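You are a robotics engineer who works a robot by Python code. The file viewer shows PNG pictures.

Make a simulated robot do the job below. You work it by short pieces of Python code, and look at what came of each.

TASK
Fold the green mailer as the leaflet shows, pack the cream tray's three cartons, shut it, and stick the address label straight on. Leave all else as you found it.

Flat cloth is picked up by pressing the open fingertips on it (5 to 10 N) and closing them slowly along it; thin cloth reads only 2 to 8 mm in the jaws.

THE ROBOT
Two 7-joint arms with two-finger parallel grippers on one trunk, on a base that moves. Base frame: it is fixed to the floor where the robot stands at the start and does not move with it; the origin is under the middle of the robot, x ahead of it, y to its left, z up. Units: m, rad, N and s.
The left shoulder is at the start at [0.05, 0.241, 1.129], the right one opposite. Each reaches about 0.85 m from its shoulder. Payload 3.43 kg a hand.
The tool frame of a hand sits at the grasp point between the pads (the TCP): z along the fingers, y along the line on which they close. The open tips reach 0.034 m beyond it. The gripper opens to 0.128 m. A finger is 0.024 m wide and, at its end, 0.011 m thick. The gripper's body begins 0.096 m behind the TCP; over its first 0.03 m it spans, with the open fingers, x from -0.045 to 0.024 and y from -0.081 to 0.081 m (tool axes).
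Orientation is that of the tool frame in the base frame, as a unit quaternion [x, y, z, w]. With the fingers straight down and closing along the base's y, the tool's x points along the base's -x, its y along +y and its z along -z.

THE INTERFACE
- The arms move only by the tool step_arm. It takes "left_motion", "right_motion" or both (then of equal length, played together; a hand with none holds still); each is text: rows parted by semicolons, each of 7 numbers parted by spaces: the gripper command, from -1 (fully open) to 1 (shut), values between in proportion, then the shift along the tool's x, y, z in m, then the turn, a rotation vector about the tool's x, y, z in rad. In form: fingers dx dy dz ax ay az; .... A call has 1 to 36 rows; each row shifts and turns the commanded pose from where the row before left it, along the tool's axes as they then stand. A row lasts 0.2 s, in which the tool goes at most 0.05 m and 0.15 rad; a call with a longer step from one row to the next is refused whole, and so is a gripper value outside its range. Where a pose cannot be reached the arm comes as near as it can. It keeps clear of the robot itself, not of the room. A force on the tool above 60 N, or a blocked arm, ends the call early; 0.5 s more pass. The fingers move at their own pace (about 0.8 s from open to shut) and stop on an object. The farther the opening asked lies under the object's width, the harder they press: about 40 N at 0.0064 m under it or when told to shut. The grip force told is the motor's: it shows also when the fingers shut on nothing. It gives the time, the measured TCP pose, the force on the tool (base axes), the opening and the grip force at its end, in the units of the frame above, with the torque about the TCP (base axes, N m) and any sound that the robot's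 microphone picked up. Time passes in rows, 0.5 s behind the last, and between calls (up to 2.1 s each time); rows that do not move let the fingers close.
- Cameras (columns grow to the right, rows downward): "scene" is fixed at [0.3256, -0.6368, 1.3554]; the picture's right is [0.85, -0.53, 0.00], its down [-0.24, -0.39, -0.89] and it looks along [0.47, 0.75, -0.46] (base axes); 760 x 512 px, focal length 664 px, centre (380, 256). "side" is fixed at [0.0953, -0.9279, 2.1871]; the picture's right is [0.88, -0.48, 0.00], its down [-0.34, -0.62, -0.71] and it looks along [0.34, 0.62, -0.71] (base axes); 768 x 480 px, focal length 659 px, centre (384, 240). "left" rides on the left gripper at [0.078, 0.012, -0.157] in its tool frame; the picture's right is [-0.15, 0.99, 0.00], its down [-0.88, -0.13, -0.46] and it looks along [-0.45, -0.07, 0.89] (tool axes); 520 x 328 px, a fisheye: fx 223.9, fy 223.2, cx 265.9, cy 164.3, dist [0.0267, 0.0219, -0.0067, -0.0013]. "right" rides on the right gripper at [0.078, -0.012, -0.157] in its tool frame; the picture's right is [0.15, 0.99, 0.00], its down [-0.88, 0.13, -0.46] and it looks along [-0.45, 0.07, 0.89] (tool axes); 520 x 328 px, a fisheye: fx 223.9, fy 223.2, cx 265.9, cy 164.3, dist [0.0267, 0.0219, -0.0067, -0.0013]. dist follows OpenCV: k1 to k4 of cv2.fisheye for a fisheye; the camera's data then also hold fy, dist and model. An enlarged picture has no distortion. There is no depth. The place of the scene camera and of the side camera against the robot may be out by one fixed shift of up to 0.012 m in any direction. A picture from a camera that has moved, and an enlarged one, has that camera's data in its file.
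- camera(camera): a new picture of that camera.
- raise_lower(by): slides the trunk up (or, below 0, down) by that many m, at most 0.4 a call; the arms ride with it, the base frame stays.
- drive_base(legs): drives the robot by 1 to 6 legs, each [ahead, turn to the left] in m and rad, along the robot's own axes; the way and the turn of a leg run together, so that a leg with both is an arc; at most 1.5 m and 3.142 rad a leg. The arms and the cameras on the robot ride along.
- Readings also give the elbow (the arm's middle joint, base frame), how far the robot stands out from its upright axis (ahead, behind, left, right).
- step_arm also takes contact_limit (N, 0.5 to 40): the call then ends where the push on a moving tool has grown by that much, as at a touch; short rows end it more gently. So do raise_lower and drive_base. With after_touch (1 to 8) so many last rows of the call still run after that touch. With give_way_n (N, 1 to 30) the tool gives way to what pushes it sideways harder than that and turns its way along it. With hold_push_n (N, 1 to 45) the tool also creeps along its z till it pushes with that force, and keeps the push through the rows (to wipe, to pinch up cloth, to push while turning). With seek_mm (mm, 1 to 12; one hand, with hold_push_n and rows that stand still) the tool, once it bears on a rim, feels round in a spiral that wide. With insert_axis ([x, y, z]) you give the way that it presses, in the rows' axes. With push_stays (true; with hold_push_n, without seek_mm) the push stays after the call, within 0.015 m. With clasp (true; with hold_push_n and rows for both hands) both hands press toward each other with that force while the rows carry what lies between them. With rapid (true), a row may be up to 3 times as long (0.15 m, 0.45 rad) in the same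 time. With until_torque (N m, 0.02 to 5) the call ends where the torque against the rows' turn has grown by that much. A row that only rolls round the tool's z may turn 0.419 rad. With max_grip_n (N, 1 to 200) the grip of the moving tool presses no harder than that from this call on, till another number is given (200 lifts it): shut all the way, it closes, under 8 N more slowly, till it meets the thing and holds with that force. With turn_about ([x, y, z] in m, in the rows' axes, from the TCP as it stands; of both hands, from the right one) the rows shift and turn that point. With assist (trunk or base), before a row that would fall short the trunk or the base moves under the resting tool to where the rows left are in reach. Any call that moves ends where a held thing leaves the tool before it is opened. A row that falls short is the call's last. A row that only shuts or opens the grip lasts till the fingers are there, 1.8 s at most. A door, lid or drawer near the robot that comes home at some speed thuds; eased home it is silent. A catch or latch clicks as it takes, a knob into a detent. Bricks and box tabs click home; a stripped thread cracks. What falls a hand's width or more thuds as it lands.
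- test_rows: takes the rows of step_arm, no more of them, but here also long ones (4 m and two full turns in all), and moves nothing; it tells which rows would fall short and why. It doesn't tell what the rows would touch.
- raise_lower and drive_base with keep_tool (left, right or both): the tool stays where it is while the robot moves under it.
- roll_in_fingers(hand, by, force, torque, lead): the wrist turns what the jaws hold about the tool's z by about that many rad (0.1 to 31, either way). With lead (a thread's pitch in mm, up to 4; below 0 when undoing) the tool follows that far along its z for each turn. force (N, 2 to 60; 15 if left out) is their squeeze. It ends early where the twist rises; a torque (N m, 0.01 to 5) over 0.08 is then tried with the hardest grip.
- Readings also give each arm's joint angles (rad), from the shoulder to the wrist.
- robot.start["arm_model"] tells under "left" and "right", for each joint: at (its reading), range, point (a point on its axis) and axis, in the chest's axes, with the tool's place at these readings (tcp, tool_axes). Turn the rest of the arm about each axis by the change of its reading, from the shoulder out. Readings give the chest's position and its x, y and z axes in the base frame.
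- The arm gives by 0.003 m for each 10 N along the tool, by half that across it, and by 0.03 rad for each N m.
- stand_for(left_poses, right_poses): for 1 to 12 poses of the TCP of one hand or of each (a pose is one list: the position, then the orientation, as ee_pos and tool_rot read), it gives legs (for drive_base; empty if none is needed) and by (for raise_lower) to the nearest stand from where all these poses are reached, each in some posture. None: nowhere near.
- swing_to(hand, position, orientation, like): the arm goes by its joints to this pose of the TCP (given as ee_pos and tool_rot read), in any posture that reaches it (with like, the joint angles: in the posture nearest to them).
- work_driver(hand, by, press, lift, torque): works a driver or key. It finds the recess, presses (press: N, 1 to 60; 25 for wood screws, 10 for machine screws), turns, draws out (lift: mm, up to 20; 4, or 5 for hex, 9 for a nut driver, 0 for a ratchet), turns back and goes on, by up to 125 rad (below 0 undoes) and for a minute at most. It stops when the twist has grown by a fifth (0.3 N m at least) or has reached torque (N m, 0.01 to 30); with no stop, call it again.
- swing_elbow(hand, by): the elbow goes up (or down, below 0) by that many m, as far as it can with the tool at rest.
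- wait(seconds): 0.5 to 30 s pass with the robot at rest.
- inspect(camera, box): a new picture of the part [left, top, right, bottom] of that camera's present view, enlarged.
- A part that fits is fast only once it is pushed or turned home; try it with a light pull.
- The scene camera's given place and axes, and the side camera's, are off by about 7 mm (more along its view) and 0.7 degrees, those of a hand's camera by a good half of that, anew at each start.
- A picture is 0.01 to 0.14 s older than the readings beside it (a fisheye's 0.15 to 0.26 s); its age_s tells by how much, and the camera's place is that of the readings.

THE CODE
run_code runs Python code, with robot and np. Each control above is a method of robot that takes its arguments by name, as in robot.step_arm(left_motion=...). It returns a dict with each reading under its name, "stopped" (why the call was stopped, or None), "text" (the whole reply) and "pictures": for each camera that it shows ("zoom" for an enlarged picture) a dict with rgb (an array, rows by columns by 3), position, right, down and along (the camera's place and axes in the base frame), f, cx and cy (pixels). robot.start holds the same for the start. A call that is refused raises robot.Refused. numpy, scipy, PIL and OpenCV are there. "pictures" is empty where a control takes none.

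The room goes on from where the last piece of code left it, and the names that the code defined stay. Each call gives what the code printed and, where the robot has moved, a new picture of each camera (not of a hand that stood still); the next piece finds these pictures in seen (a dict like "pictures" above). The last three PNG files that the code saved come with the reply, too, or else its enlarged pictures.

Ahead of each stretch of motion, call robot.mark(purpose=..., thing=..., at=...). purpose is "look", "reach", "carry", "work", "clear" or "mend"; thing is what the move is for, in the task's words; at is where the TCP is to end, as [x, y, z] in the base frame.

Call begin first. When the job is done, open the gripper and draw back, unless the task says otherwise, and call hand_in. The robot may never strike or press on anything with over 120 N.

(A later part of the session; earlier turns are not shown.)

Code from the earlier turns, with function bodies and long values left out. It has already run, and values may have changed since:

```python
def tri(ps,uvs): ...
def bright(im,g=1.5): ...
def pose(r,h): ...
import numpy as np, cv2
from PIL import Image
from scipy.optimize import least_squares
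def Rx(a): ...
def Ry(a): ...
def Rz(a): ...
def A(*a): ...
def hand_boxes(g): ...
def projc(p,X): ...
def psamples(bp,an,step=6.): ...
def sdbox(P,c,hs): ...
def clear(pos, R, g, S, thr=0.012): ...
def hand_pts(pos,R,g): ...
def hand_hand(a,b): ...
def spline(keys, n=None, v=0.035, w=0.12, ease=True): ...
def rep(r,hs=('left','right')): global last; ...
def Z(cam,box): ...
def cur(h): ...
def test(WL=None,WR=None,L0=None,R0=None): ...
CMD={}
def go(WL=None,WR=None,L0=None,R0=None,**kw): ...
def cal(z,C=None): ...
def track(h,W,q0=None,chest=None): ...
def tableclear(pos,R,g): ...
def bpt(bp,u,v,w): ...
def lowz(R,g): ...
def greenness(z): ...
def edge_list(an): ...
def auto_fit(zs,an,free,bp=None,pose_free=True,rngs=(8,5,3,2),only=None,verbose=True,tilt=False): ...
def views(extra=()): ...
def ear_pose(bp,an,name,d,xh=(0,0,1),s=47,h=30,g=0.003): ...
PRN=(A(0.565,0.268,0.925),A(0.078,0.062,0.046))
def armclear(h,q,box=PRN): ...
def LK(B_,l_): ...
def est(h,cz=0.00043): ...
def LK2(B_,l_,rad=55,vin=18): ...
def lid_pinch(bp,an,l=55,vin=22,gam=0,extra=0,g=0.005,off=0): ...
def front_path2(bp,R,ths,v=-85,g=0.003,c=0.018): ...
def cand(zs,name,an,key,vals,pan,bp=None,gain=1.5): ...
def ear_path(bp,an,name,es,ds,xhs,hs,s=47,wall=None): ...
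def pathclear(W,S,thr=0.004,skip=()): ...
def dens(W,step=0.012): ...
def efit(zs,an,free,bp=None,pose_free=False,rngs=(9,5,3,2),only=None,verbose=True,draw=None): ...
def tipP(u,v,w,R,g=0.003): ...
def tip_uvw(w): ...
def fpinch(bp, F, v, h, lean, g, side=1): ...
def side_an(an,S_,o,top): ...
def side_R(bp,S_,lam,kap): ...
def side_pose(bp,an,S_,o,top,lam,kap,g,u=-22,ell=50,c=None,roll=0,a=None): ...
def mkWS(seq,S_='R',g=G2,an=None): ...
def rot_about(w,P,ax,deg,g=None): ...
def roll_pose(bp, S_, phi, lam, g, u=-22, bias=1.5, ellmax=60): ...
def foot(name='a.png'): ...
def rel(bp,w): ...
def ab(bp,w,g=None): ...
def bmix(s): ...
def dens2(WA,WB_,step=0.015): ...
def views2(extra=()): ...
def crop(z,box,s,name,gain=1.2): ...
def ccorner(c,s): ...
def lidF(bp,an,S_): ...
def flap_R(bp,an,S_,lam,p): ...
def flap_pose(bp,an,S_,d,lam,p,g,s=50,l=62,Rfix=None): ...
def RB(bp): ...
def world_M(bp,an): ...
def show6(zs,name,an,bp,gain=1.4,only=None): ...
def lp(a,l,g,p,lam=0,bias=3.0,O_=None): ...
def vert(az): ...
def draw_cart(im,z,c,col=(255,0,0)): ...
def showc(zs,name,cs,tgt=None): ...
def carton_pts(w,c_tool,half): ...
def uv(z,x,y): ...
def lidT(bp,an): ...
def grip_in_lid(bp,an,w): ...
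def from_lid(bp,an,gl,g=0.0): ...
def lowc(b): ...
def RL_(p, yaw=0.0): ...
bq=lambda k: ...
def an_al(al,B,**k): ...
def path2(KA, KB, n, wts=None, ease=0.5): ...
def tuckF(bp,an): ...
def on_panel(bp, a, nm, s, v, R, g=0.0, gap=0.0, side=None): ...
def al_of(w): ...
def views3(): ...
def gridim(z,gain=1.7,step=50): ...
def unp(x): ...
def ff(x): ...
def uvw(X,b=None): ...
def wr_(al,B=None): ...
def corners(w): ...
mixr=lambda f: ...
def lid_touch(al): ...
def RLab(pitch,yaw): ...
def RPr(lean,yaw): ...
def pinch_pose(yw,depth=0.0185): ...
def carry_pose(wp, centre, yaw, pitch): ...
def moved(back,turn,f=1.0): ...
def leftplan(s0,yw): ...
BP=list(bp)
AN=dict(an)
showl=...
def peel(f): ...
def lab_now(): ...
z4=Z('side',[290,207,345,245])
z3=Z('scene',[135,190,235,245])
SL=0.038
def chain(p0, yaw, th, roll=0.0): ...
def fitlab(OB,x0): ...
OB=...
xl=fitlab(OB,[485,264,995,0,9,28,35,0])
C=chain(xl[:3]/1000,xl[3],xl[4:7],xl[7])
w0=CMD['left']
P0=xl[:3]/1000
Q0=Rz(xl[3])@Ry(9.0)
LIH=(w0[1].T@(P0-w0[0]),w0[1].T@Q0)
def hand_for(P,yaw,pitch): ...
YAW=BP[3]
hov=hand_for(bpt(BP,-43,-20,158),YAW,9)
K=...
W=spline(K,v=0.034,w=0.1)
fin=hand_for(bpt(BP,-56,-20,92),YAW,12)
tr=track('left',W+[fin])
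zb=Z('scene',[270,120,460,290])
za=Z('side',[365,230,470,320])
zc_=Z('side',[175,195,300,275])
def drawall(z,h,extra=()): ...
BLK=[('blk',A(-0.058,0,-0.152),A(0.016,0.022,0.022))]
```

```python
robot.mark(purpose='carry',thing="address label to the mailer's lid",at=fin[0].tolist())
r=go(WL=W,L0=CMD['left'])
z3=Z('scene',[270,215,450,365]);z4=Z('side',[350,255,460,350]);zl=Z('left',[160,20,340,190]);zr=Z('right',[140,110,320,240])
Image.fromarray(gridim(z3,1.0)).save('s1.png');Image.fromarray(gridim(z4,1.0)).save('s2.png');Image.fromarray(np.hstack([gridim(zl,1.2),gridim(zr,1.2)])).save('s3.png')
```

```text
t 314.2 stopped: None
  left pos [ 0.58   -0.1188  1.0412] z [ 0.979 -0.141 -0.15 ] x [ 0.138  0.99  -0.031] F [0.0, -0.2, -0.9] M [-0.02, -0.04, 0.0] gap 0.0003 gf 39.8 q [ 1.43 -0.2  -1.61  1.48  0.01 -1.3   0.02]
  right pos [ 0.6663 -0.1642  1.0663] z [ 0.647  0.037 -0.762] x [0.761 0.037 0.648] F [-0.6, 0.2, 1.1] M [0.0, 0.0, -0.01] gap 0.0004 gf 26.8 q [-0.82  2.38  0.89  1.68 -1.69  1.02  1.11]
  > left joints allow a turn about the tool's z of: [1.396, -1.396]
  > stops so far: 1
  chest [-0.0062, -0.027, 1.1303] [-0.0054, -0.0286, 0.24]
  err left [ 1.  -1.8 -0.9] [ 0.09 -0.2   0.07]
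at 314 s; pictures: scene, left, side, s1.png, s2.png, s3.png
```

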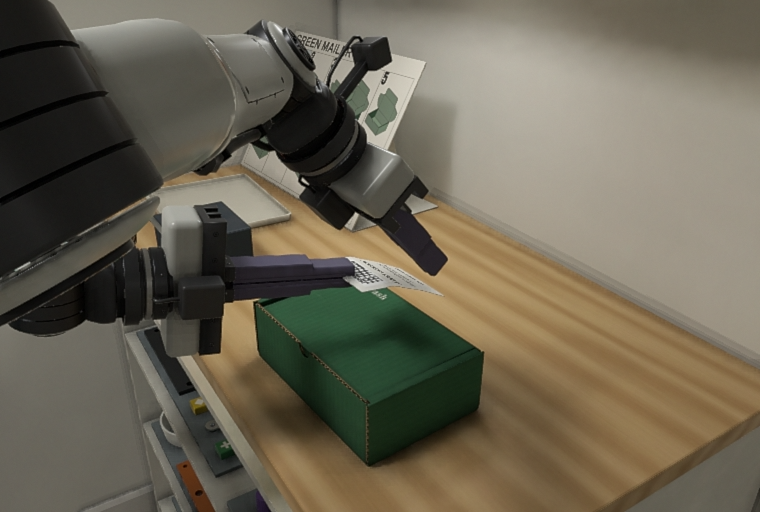

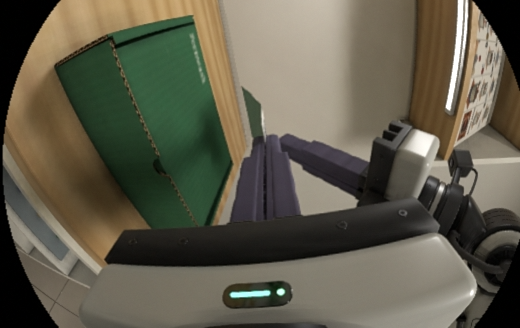

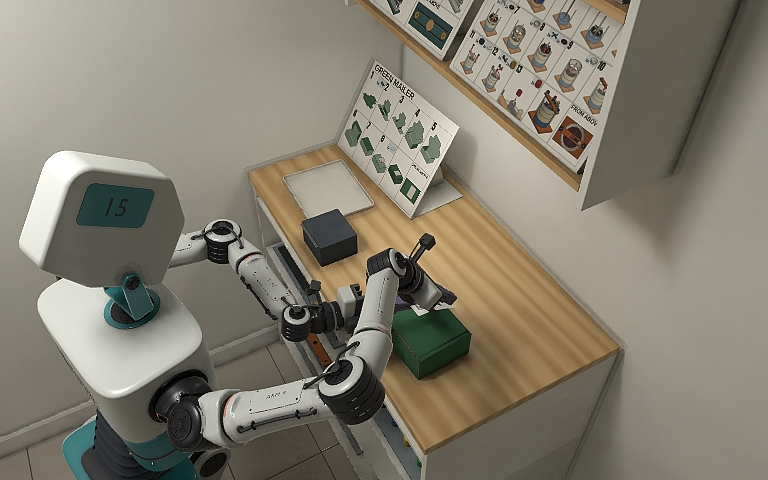

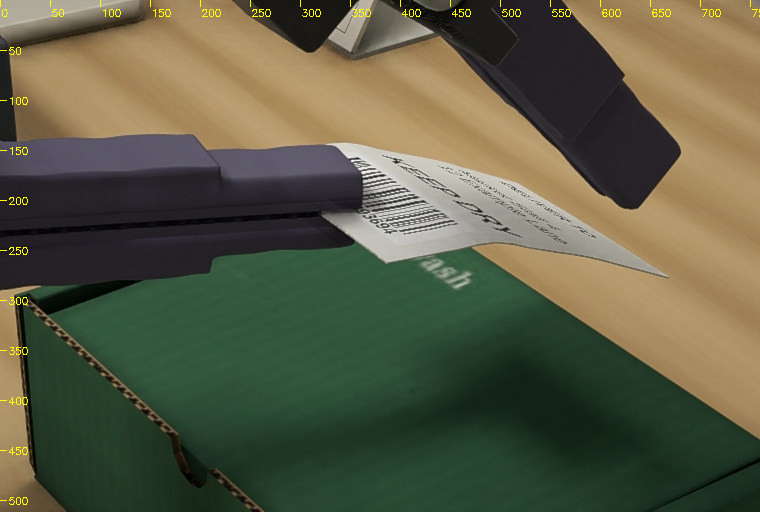

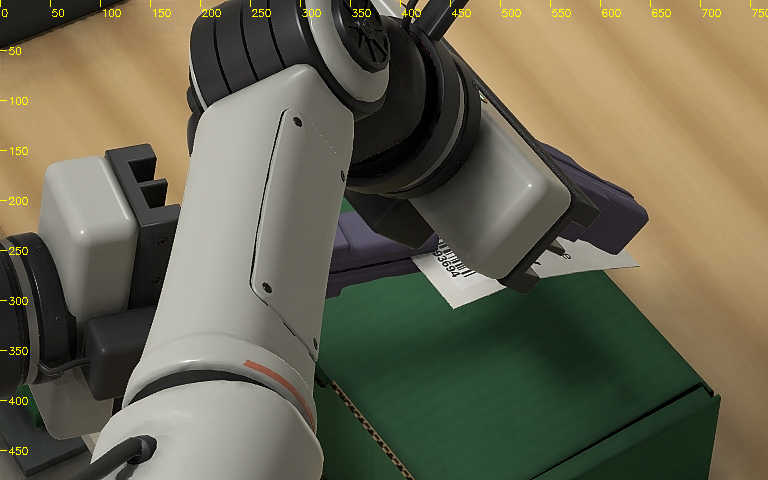

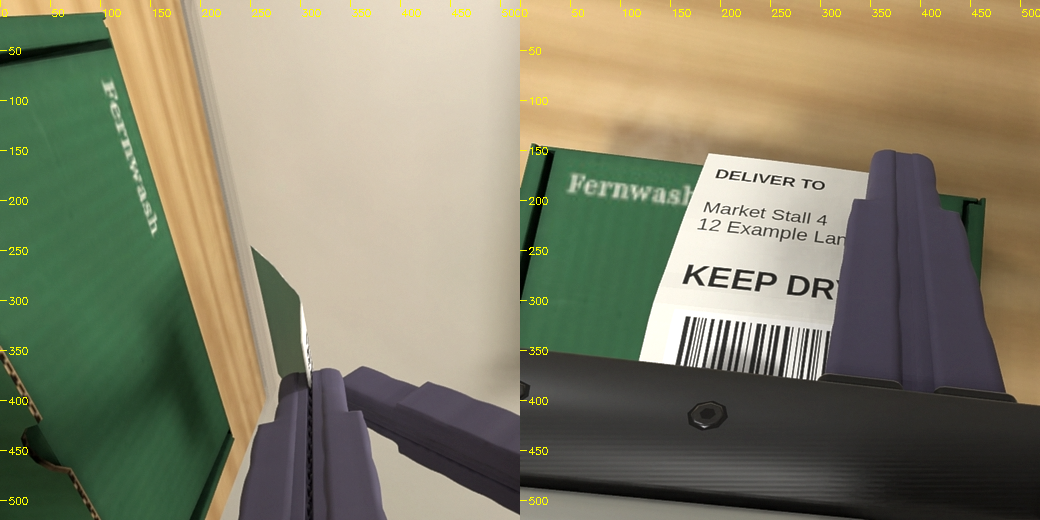

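```python
OB=[(z3,0,0,(387,263)),(z3,1,0,(497,243)),(z3,3,0,(670,277)),(z3,3,1,(515,179)),(z4,0,0,(454,309)),(z4,3,0,(640,266)),(zl,3,1,(251,246))]
Pe=bpt(BP,-43,-20,158)
xl=fitlab(OB,list(Pe*1000)+[YAW,9,25,28,0]);C=chain(xl[:3]/1000,xl[3],xl[4:7],xl[7])
print([[uvw(p,BP).tolist() for p in c] for c in C],'yaw vs box',xl[3]-BP[3])
print(projc(cal(zr),C[3,1][None]),projc(cal(zr),(world_M(BP,AN)['B']@np.r_[74,113.2,0,1])[None,:3]))
M=world_M(BP,AN)['lid'];print([uvw((M@np.r_[l,0,-1.5,1])[:3],BP) for l in(0,14,70,128,140)])
```

```text
[ 597.9 -130.4 1039.5    3.8    9.5   16.3   36.4    0.9] 0.7
[[[-41.7, -62.2, 158.4], [-41.2, 13.8, 159.6]], [[-4.2, -62.3, 152.1], [-3.8, 13.7, 153.3]], [[32.3, -62.3, 141.4], [32.7, 13.6, 142.6]], [[62.9, -62.2, 118.9], [63.3, 13.8, 120.0]]] yaw vs box -0.3253799105910087
[[198.1942 146.47  ]] [[ 16.1989 140.5418]]
[array([71.1,  0. , 74.7]), array([57.2, -0. , 74.3]), array([ 1.2,  0. , 72.9]), array([-56.8,   0. ,  71.3]), array([-68.8,   0. ,  71. ])]
at 314 s; pictures: none, as the robot has not moved
```

```python
YL=YAW+0.2;VL=-18.0
def lay(u,w,p): return hand_for(bpt(BP,u-1.3,VL,w-1.0),YL,p)
KL=[CMD['left'],lay(-46.5,135,9),lay(-47.6,114,9),lay(-52,102,10),lay(-54.5,94.5,11),lay(-55.3,90.5,12)]
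RP=RPr(40,YAW)
def rtip(u,v,h,g=0.0):
    # lower edge of the right fingertips h mm over the lid at (u,v)
    wl=72.9+(u-1.2)*np.tan(np.radians(1.5));return (bpt(BP,u,v,wl+h)-RP@A(-0.012,0,0.034),RP,g)
cr=cur('right');print(uvw(cr[0]+cr[1]@A(-0.012,0,0.034),BP))
KR=[cr,rtip(41,-52,66),rtip(40,-40,50),rtip(39,-28,34),rtip(39,-22,22),rtip(39,-20,14)]
WL,WR=path2(KL,KR,11,wts=[0.7,1,1.4,1.6,1.6])
S_=psamples(BP,AN,2.)
for wl,wr in zip(WL,WR): print(tip_uvw(wl),tip_uvw(wr),hand_hand(wl,wr),[(round(float(x[0]),1),x[1],x[2]) for x in clear(*wl,S_,0.012)][:3],round(tableclear(*wl),3))
print([hand_hand(WL[-1],rtip(u,-20,0)) for u in(39,20,5,-5)])
t_=test(WL=WL+[WL[-1]]*3,WR=WR+[rtip(39,-20,-3),rtip(50,-20,-3),rtip(0,-20,-3)],L0=CMD['left'])
```

```text
[ 37.2 -63.  152.1]
[-28.7 -15.8 147.6] [ 48.2 -59.3 155.9] (39, 'body2') [] 0.092
[-30.9 -14.8 136.8] [ 49.9 -54.3 150.3] (45, 'body2') [] 0.082
[-31.8 -14.6 125.6] [ 50.2 -48.5 143.2] (47, 'body2') [] 0.072
[-32.2 -14.6 114.8] [ 49.5 -42.4 134.9] (48, 'body2') [] 0.063
[-33.3 -14.6 107.8] [ 48.9 -36.9 127.6] (47, 'body2') [] 0.058
[-35.3 -14.6 102.9] [ 48.4 -31.8 121.1] (46, 'body2') [] 0.056
[-37.1 -14.6  98.7] [ 48.2 -27.6 115. ] (45, 'body2') [] 0.055
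[-38.5 -14.6  94.7] [ 48.2 -24.3 109.1] (44, 'body2') [(11.6, 'tip-1', 'lid')] 0.054
[-39.4 -14.6  91.5] [ 48.2 -22.1 103.8] (42, 'body2') [(8.4, 'tip-1', 'lid'), (11.9, 'tip-1', 'F')] 0.053
[-40.  -14.6  88.8] [ 48.2 -20.7  99.2] (40, 'body2') [(5.8, 'tip-1', 'lid'), (9.5, 'tip-1', 'F'), (11.2, 'fin-1', 'F')] 0.053
[-40.3 -14.6  87. ] [ 48.2 -20.   95.6] (38, 'body2') [(4.0, 'tip-1', 'lid'), (7.9, 'tip-1', 'F'), (10.5, 'tip-1', 'tuck')] 0.053
[(30, 'body2'), (14, 'body2'), (2, 'body2'), (-6, 'body2')]
TEST: every row is in reach
at 314 s; pictures: scene, side
```

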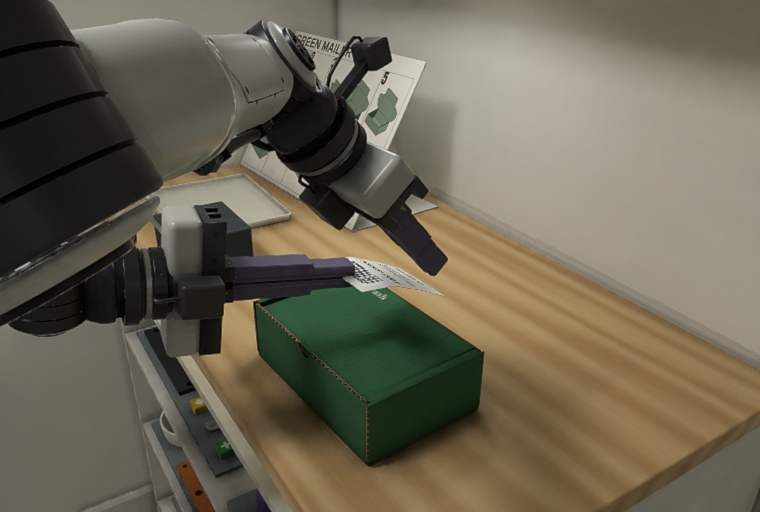

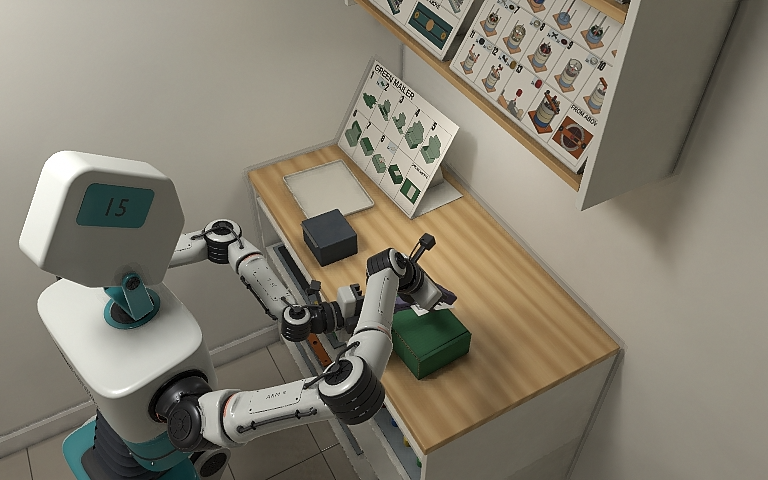

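```python
robot.mark(purpose='carry',thing="address label onto the mailer's lid",at=WL[-1][0].tolist())
r=go(WL=WL,WR=WR,L0=CMD['left'])
z3=Z('scene',[290,270,460,400]);z4=Z('side',[370,280,470,365]);zl=Z('left',[160,20,340,190]);zr=Z('right',[150,80,370,240])
TG=np.array([bpt(BP,u,v,72.9+(u-1.2)*0.026) for u,v in((-57,-58),(-57,18),(57,18),(57,-58))])
showl([z3],'s1.png',[(TG,(255,0,0))]);showl([z4],'s2.png',[(TG,(255,0,0))]);showl([zl,zr],'s3.png',[(TG,(255,0,0))],gain=1.2)
```

```text
t 316.8 stopped: None
  left pos [ 0.565  -0.1169  0.9743] z [ 0.97  -0.135 -0.204] x [ 0.129  0.991 -0.039] F [-0.2, -0.1, 0.1] M [0.0, 0.01, 0.03] gap 0.0002 gf 39.6 q [ 1.33 -0.2  -1.7   1.48 -0.04 -1.32  0.09]
  right pos [ 0.6647 -0.1216  1.0024] z [ 0.643  0.041 -0.765] x [0.763 0.055 0.644] F [0.4, -0.2, 0.3] M [0.03, -0.01, -0.01] gap 0.0004 gf 27.3 q [-0.94  2.49  0.85  1.7  -1.81  0.94  1.31]
  > left joints allow a turn about the tool's z of: [1.222, -1.571]
  > right joints allow a turn about the tool's z of: [1.745, -4.363]
  > stops so far: 1
  chest [-0.0066, -0.0266, 1.1298] [-0.0054, -0.0286, 0.24]
  err left [-0.4 -0.9 -0.2] [ 0.28 -0.02  0.23]
  err right [-0.5 -0.3  0.3] [-0.21 -0.14 -0.18]
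at 317 s; pictures: scene, right, left, side, s1.png, s2.png, s3.png
```

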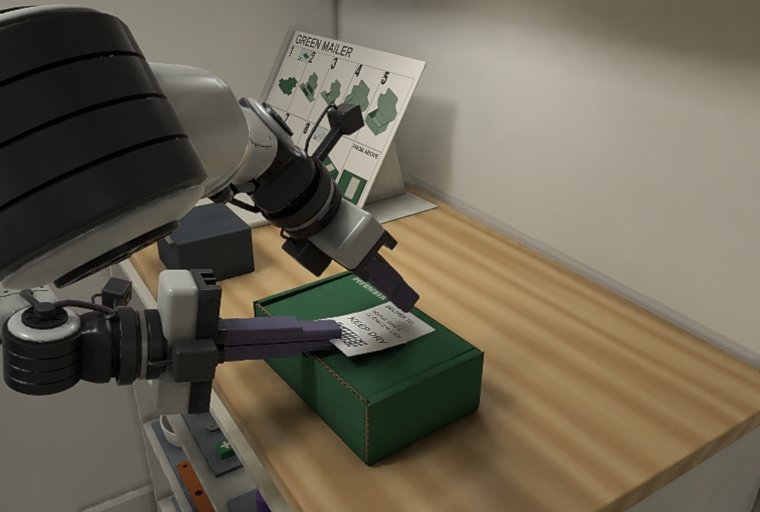

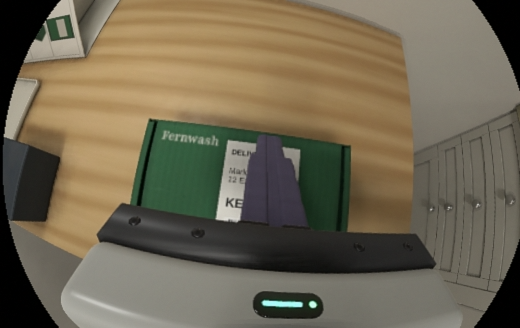

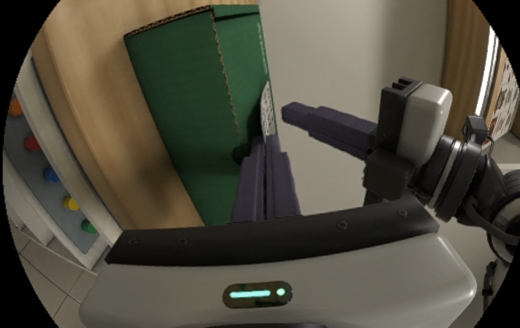

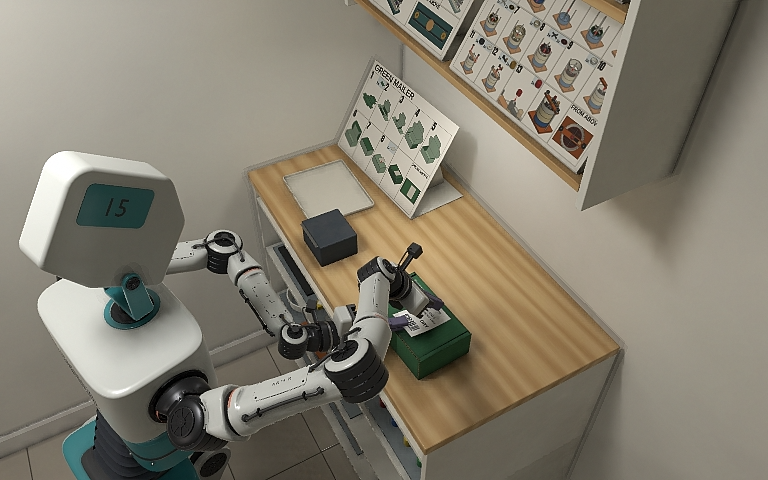

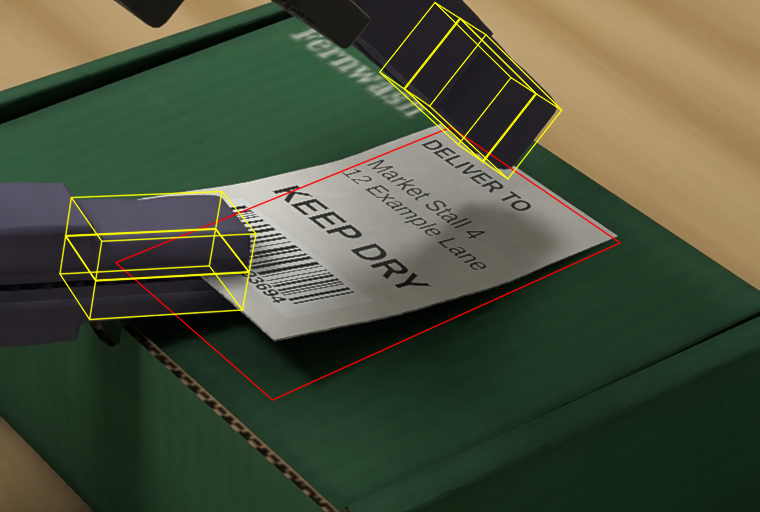

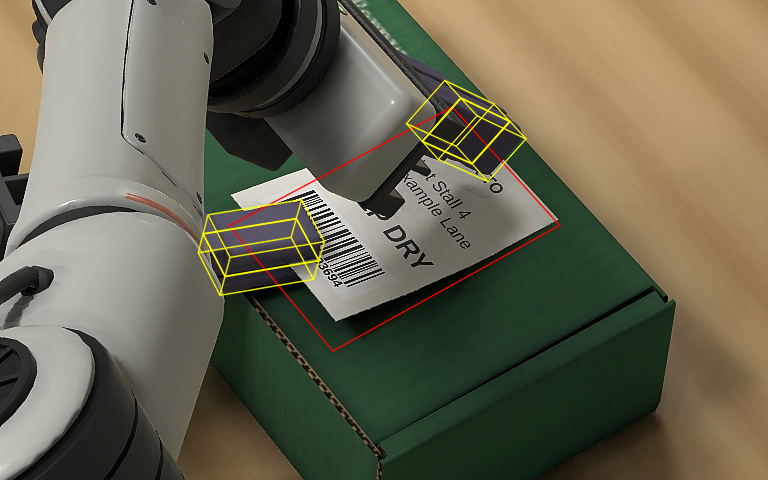

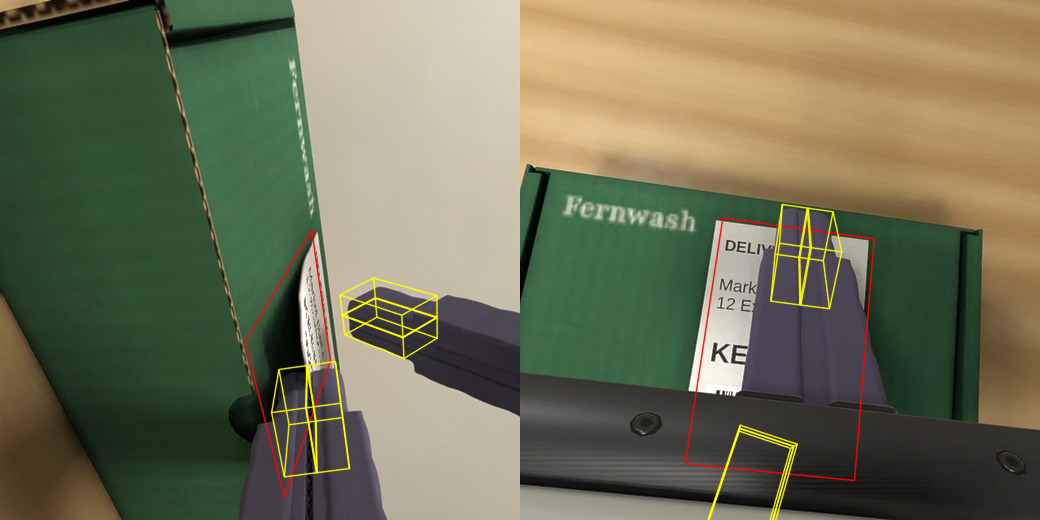

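```python
W=[rtip(39,-20,h) for h in(7,2,0.5,0.5,0.5,0.5)]
robot.mark(purpose='work',thing='address label, pressed on the lid',at=W[-1][0].tolist())
r=go(WR=W,R0=CMD['right'],hold_push_n=7,insert_axis=(RP.T@A(0,0,-1)).tolist(),push_stays=True)
z3=Z('scene',[290,270,460,400]);z4=Z('side',[370,280,470,365]);zl=Z('left',[160,20,340,190]);zr=Z('right',[150,80,370,240])
showl([z3],'s1.png',[(TG,(255,0,0))]);showl([zl,zr],'s3.png',[(TG,(255,0,0))],gain=1.2)
```

```text
t 318.2 stopped: None
  left pos [ 0.5652 -0.117   0.9746] z [ 0.97  -0.133 -0.204] x [ 0.127  0.991 -0.04 ] F [1.4, -0.4, -0.5] M [-0.06, 0.01, -0.01] gap 0.0003 gf 40.0 q [ 1.33 -0.2  -1.7   1.48 -0.05 -1.32  0.09]
  right pos [ 0.6642 -0.1223  0.9893] z [ 0.648  0.042 -0.76 ] x [0.758 0.055 0.65 ] F [-1.2, -1.5, 7.3] M [-0.04, -0.05, -0.02] gap 0.0004 gf 27.0 q [-0.96  2.49  0.83  1.71 -1.86  0.92  1.35]
  > right joints allow a turn about the tool's z of: [1.745, -4.363]
  > stops so far: 1
  chest [-0.007, -0.0266, 1.1297] [-0.0054, -0.0286, 0.24]
  err right [-1.  -1.   0.7] [-0.2  -0.54 -0.18]
at 318 s; pictures: scene, right, side, s1.png, s3.png
```

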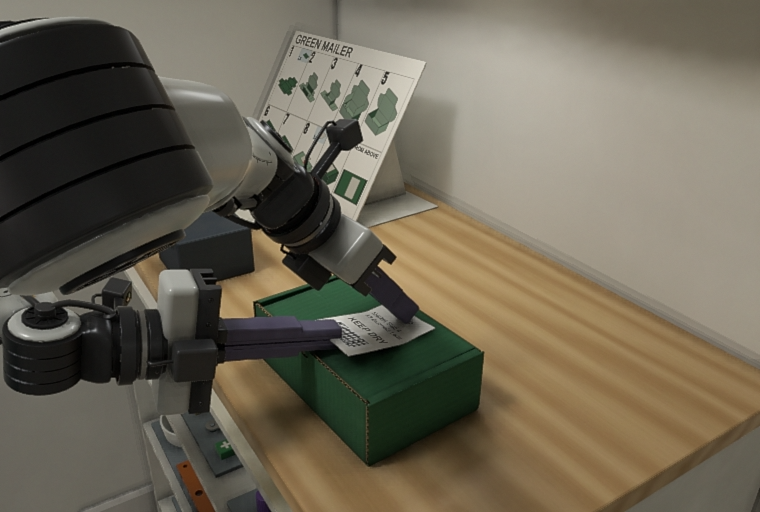

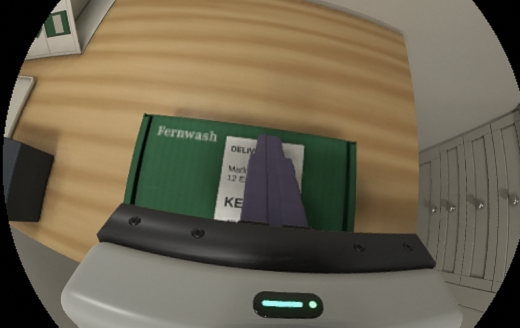

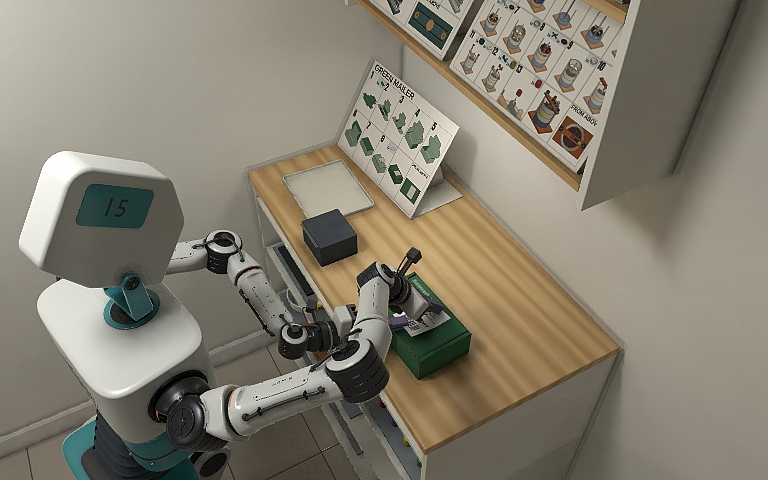

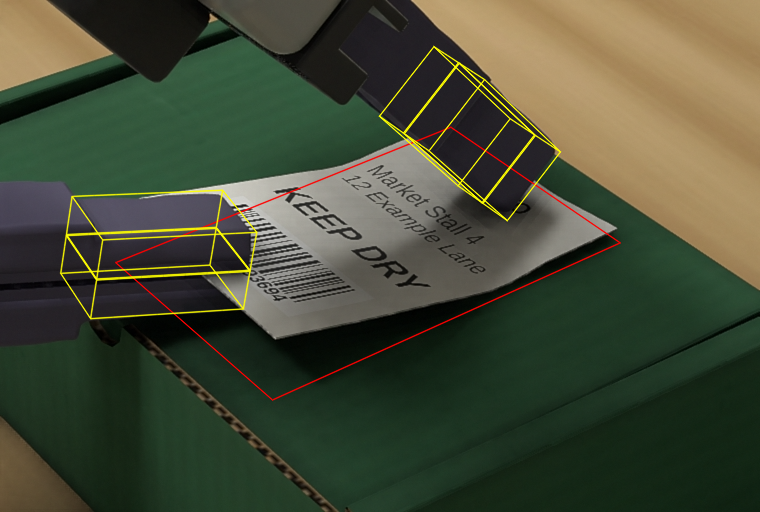

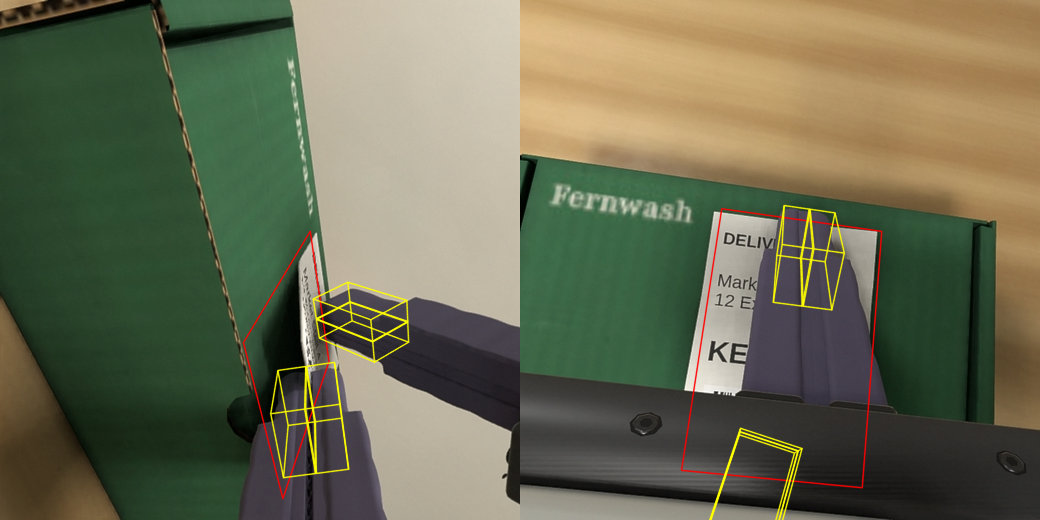

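```python
z3=Z('scene',[360,295,450,360]);z4=Z('side',[395,300,460,345]);zl=Z('left',[235,70,310,150])
Image.fromarray(gridim(z3,1.5)).save('s1.png');Image.fromarray(gridim(z4,1.5)).save('s2.png');Image.fromarray(gridim(zl,1.5)).save('s3.png')
```

```text
at 318 s; pictures: s1.png, s2.png, s3.png
```

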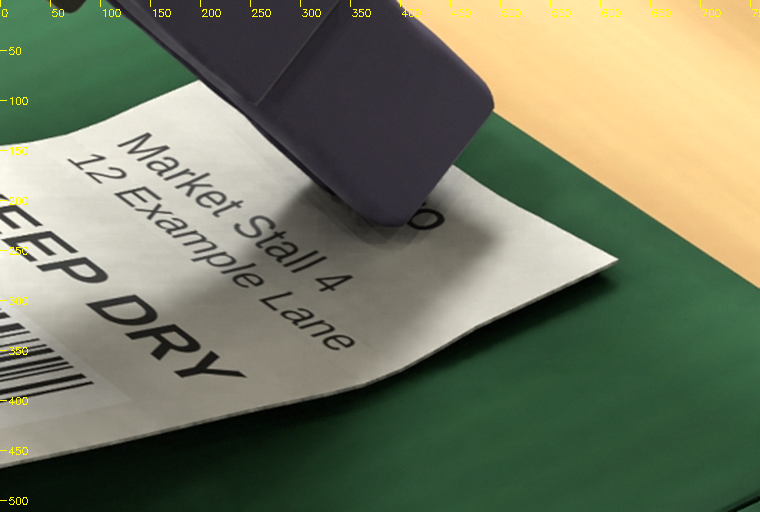

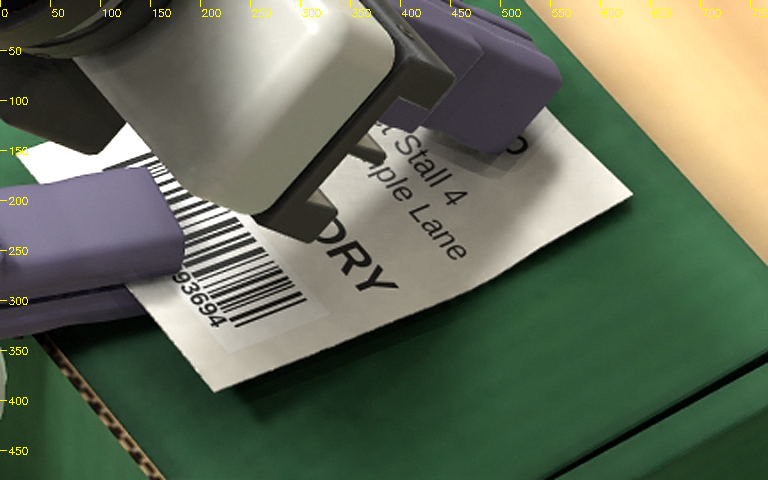

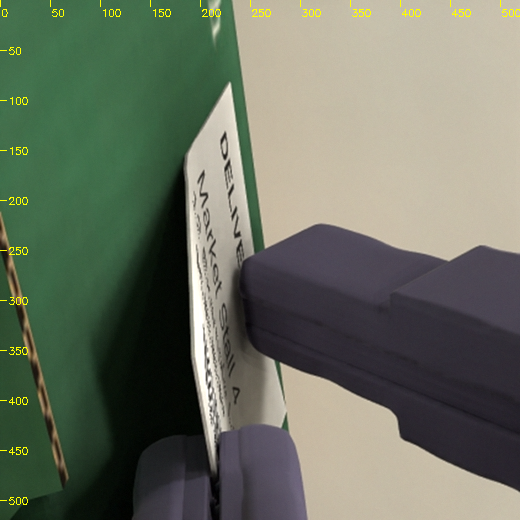

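```python
for a_,b_ in(((618,260),(633,194)),((385,378),(483,287))):
    X,e_=tri([cal(z3),cal(z4)],[a_,b_]);print(uvw(X,BP),e_)
zr=Z('right',[190,110,330,230]);Image.fromarray(gridim(zr,1.2)).save('s1.png')
zq=Z('scene',[420,320,500,400]);zq2=Z('side',[430,315,485,360]);Image.fromarray(np.hstack([gridim(zq,1.8)[:480],gridim(zq2,1.8)[:480]])).save('s2.png')
print(uvw(cur('right')[0]+cur('right')[1]@A(-0.012,0,0.034),BP))
```

```text
[ 58.1 -55.5  77.1] [np.float64(4.8012296776768844e-05), np.float64(4.801229677689444e-05)]
[ 16.1 -57.4  75.6] [np.float64(3.1815057371841184e-05), np.float64(3.1815057372044194e-05)]
[ 38.2 -21.1  75.2]
at 318 s; pictures: s1.png, s2.png
```

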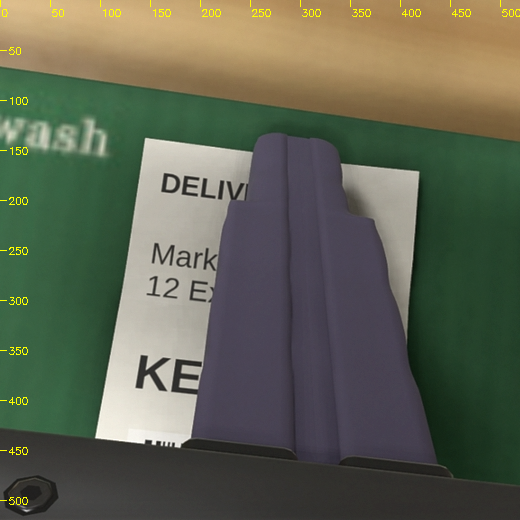

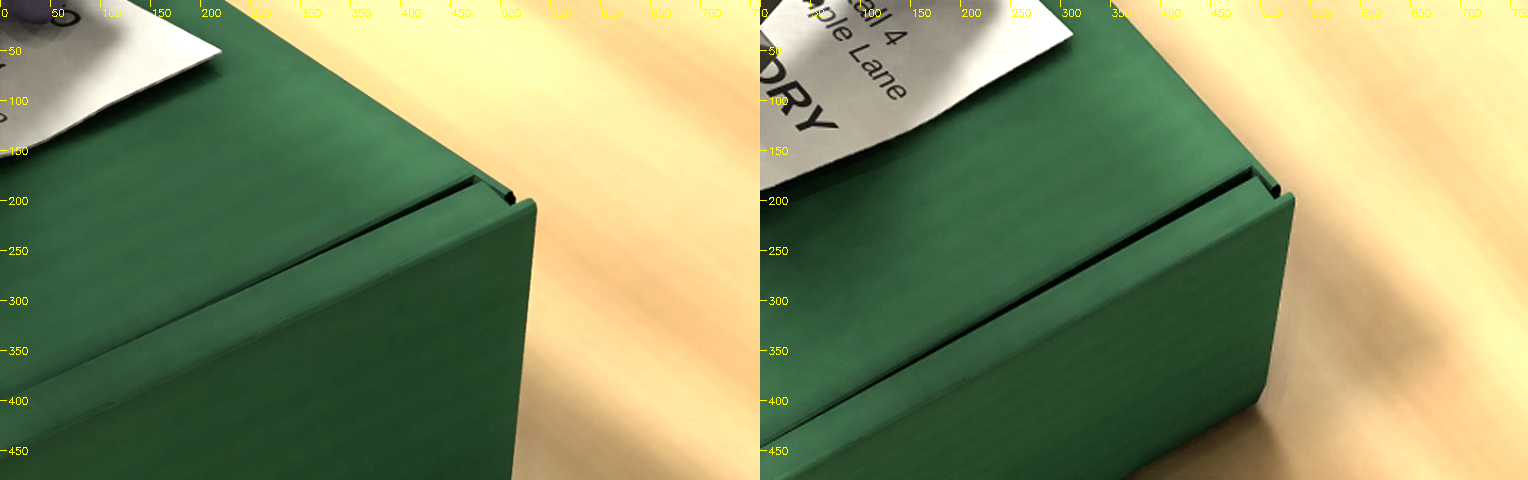

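```python
c=CMD['left'];zb=-c[1][:,2];up=A(0,0,1)
K=[(c[0]+up*0.0015,c[1],0.007),(c[0]+up*0.0015+zb*0.025,c[1],0.007),(c[0]+up*0.006+zb*0.05+A(0,0.006,0),c[1],0.007),(c[0]+A(-0.085,0.08,0.035),c[1],0.06),(c[0]+A(-0.10,0.19,0.05),c[1],0.128)]
W=[(c[0]+up*0.0005,c[1],0.007),K[0],K[0]]+[(c[0]+up*0.0015+zb*d,c[1],0.007) for d in(0.005,0.014)]
W+=spline([W[-1]]+K[1:],v=0.03,w=0.1)[1:]
S_=psamples(BP,AN,2.)
for w in W: print(tip_uvw(w),round(w[2],3),hand_hand(w,cur('right')),[(round(float(x[0]),1),x[1],x[2]) for x in clear(*w,S_,0.012)][:2],round(tableclear(*w),3),round(sdbox(hand_pts(*w),*PRN).min(),3))
print(hand_hand(W[-1],rtip(-50,-20,0)))
t_=test(WL=W,L0=CMD['left'])
```

```text
[-40.3 -14.6  87.5] 0.007 (28, 'body2') [(1.2, 'tip-1', 'lid'), (4.9, 'tip-1', 'F')] 0.053 0.195
[-40.3 -14.6  88.5] 0.007 (27, 'body2') [(2.2, 'tip-1', 'lid'), (5.8, 'tip-1', 'F')] 0.054 0.195
[-40.3 -14.6  88.5] 0.007 (27, 'body2') [(2.2, 'tip-1', 'lid'), (5.8, 'tip-1', 'F')] 0.054 0.195
[-45.1 -13.6  89.6] 0.007 (31, 'body2') [(3.3, 'tip-1', 'lid'), (5.8, 'tip-1', 'F')] 0.058 0.196
[-53.7 -11.7  91.4] 0.007 (37, 'body') [(5.3, 'tip-1', 'lid'), (5.8, 'tip-1', 'F')] 0.066 0.198
[-86.    0.5 102.4] 0.007 (38, 'body') [] 0.089 0.203
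[-100.8   18.   109.8] 0.023 (31, 'body') [] 0.089 0.199
[-112.    42.7  116.2] 0.041 (28, 'body') [] 0.087 0.189
[-118.9   68.8  121.6] 0.058 (24, 'body2') [] 0.083 0.18
[-122.6   93.3  126. ] 0.074 (32, 'body') [] 0.08 0.171
[-125.5  118.6  130.1] 0.09 (53, 'body2') [] 0.076 0.165
[-127.1  144.7  133.6] 0.106 (78, 'body') [] 0.073 0.161
[-127.   171.2  136.2] 0.122 (104, 'body') [] 0.068 0.135
[-126.4  182.1  137. ] 0.128 (115, 'body') [] 0.066 0.125
(109, 'body')
TEST: every row is in reach
at 318 s; pictures: scene, side
```

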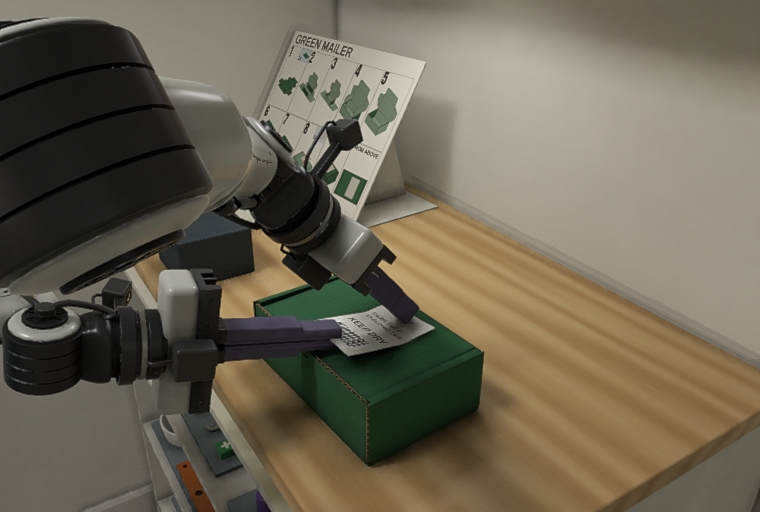

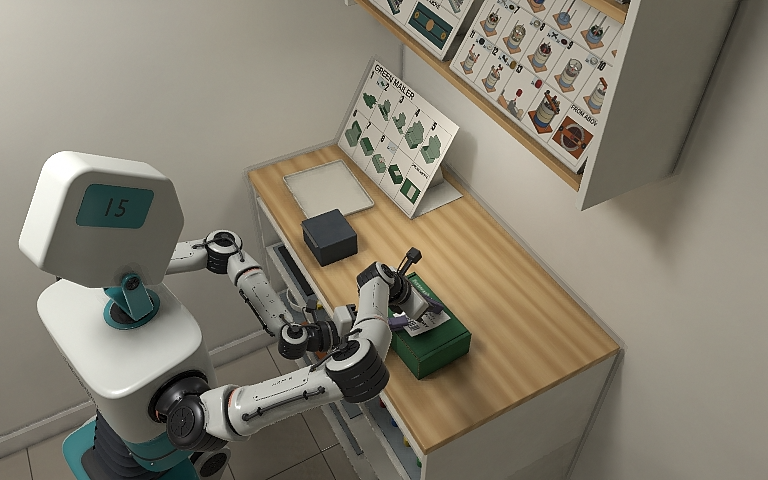

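```python
W=[(c[0]+up*h,c[1],0.007) for h in(0.0005,0.002,0.003)]+[(c[0]+up*0.003+zb*d,c[1],0.007) for d in(0.007,0.018,0.033)]
K=[W[-1],(c[0]+up*0.003+zb*0.055+A(0,0.008,0),c[1],0.007),(c[0]+A(-0.088,0.085,0.025),c[1],0.03),(c[0]+A(-0.10,0.19,0.045),c[1],0.128)]
W+=spline(K,v=0.03,w=0.1)
print([tip_uvw(w).tolist() for w in W[5:9]],min(hand_hand(w,cur('right'))[0] for w in W),min(tableclear(*w) for w in W))
robot.mark(purpose='clear',thing='address label',at=W[-1][0].tolist())
r=go(WL=W,L0=CMD['left'])
z3=Z('scene',[290,270,460,400]);z4=Z('side',[370,280,470,365]);zl=Z('left',[160,100,340,260])
Image.fromarray(gridim(z3,1.3)).save('s1.png');showl([z4],'s2.png',[(TG,(255,0,0))])
```

```text
[[-71.9, -7.8, 96.8], [-82.5, -2.5, 98.9], [-100.0, 14.5, 103.3], [-112.2, 38.8, 106.9]] 27 0.05343298633386983
t 322.7 stopped: None
  left pos [0.4649 0.0722 1.0199] z [ 0.97  -0.141 -0.197] x [ 0.135  0.99  -0.043] F [-0.4, 0.4, 0.9] M [-0.03, 0.0, -0.01] gap 0.1273 gf 0.1 q [ 1.44  0.47 -1.71  2.31 -0.03 -1.46  0.09]
  right pos [ 0.6642 -0.1223  0.9893] z [ 0.648  0.042 -0.76 ] x [0.758 0.055 0.65 ] F [-0.1, -0.9, 6.4] M [-0.02, -0.08, 0.0] gap 0.0004 gf 27.3 q [-0.96  2.5   0.83  1.71 -1.86  0.92  1.35]
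  > left joints allow a turn about the tool's z of: [3.316, -3.665]
  > stops so far: 1
  chest [-0.0071, -0.0266, 1.1301] [-0.0054, -0.0286, 0.24]
  err left [-0.5 -1.8  0.4] [-0.01 -0.35 -0.08]
at 323 s; pictures: scene, left, side, s1.png, s2.png
```

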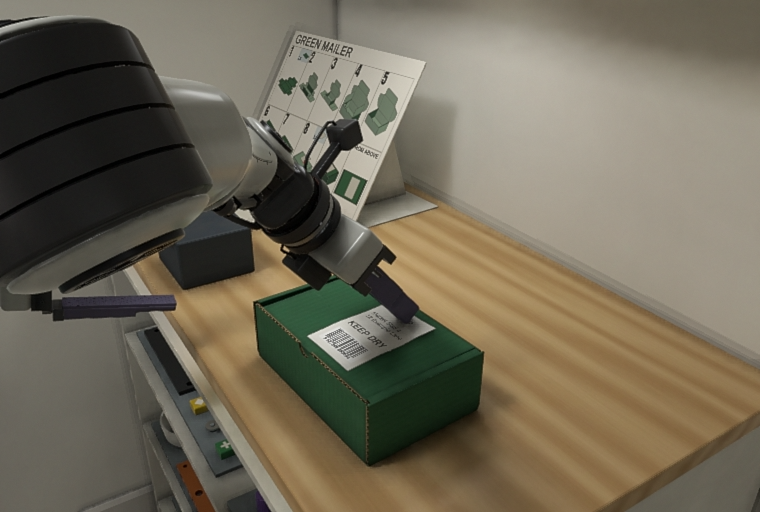

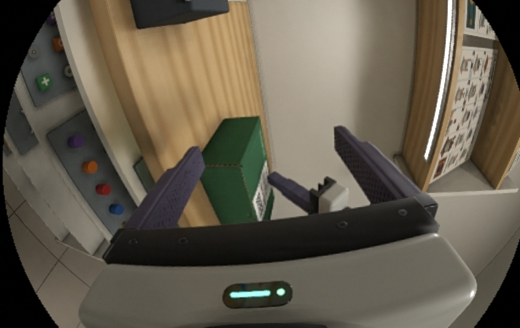

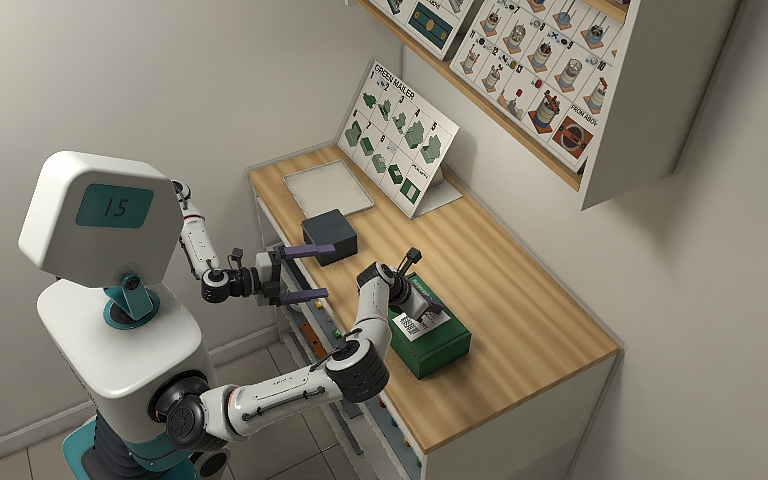

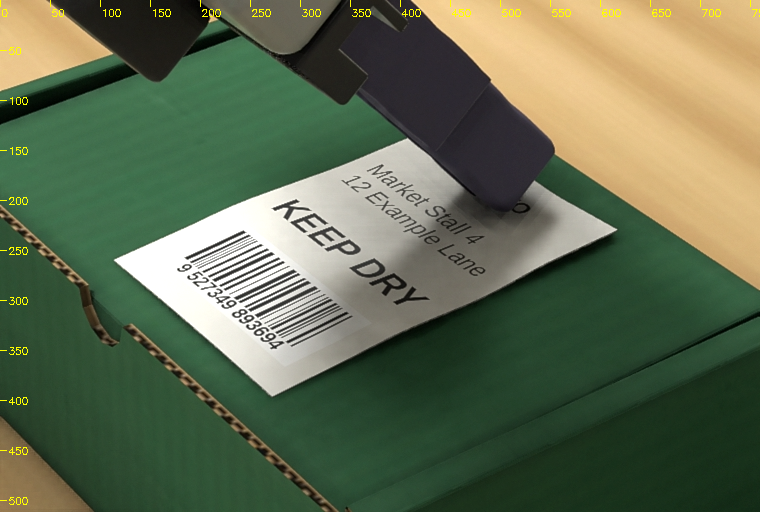

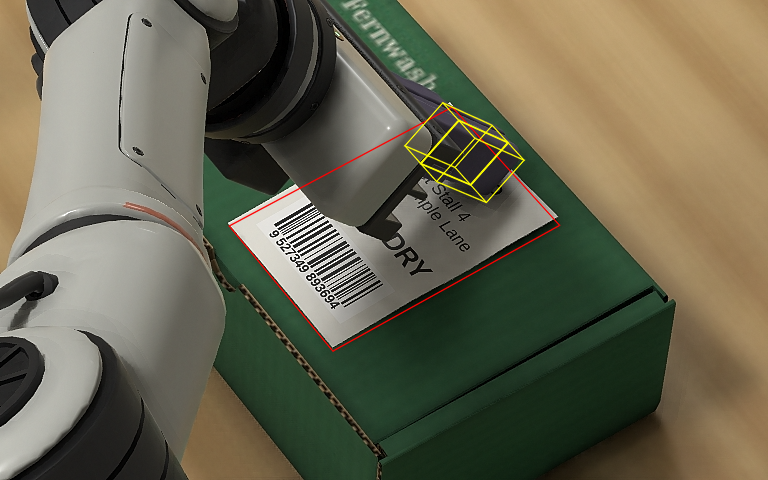

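```python
e=est('right');print(uvw(e[0]+e[1]@A(-0.012,0,0.034),BP))
W=[rtip(u,-20,h) for u,h in((36,6),(19,9),(3,6),(0,0),(0,-2.5),(0,-2.5),(0,-2.5))]
robot.mark(purpose='work',thing='address label, pressed on the lid',at=W[-1][0].tolist())
r=go(WR=W,R0=e)
z3=Z('scene',[290,270,460,400]);Image.fromarray(gridim(z3,1.3)).save('s1.png')
zl=Z('left',[225,150,300,235]);Image.fromarray(gridim(zl,1.5)).save('s2.png')
```

```text
[ 38.1 -20.8  72.4]
t 324.2 stopped: None
  left pos [0.4653 0.0725 1.0195] z [ 0.97  -0.141 -0.197] x [ 0.135  0.99  -0.043] F [-0.4, 0.3, 0.2] M [-0.01, 0.01, 0.01] gap 0.1273 gf 0.0 q [ 1.44  0.47 -1.71  2.31 -0.03 -1.46  0.09]
  right pos [ 0.6266 -0.1234  0.9882] z [ 0.644  0.055 -0.763] x [0.761 0.057 0.647] F [2.4, -1.4, 6.9] M [-0.03, -0.15, -0.03] gap 0.0004 gf 27.2 q [-0.9   2.44  0.81  1.87 -1.91  0.95  1.45]
  > right joints allow a turn about the tool's z of: [1.571, -4.538]
  > stops so far: 1
  chest [-0.0069, -0.0265, 1.1302] [-0.0054, -0.0286, 0.24]
  err right [0.3 0.7 3.6] [ 0.32 -0.27  0.38]
at 324 s; pictures: scene, right, side, s1.png, s2.png
```

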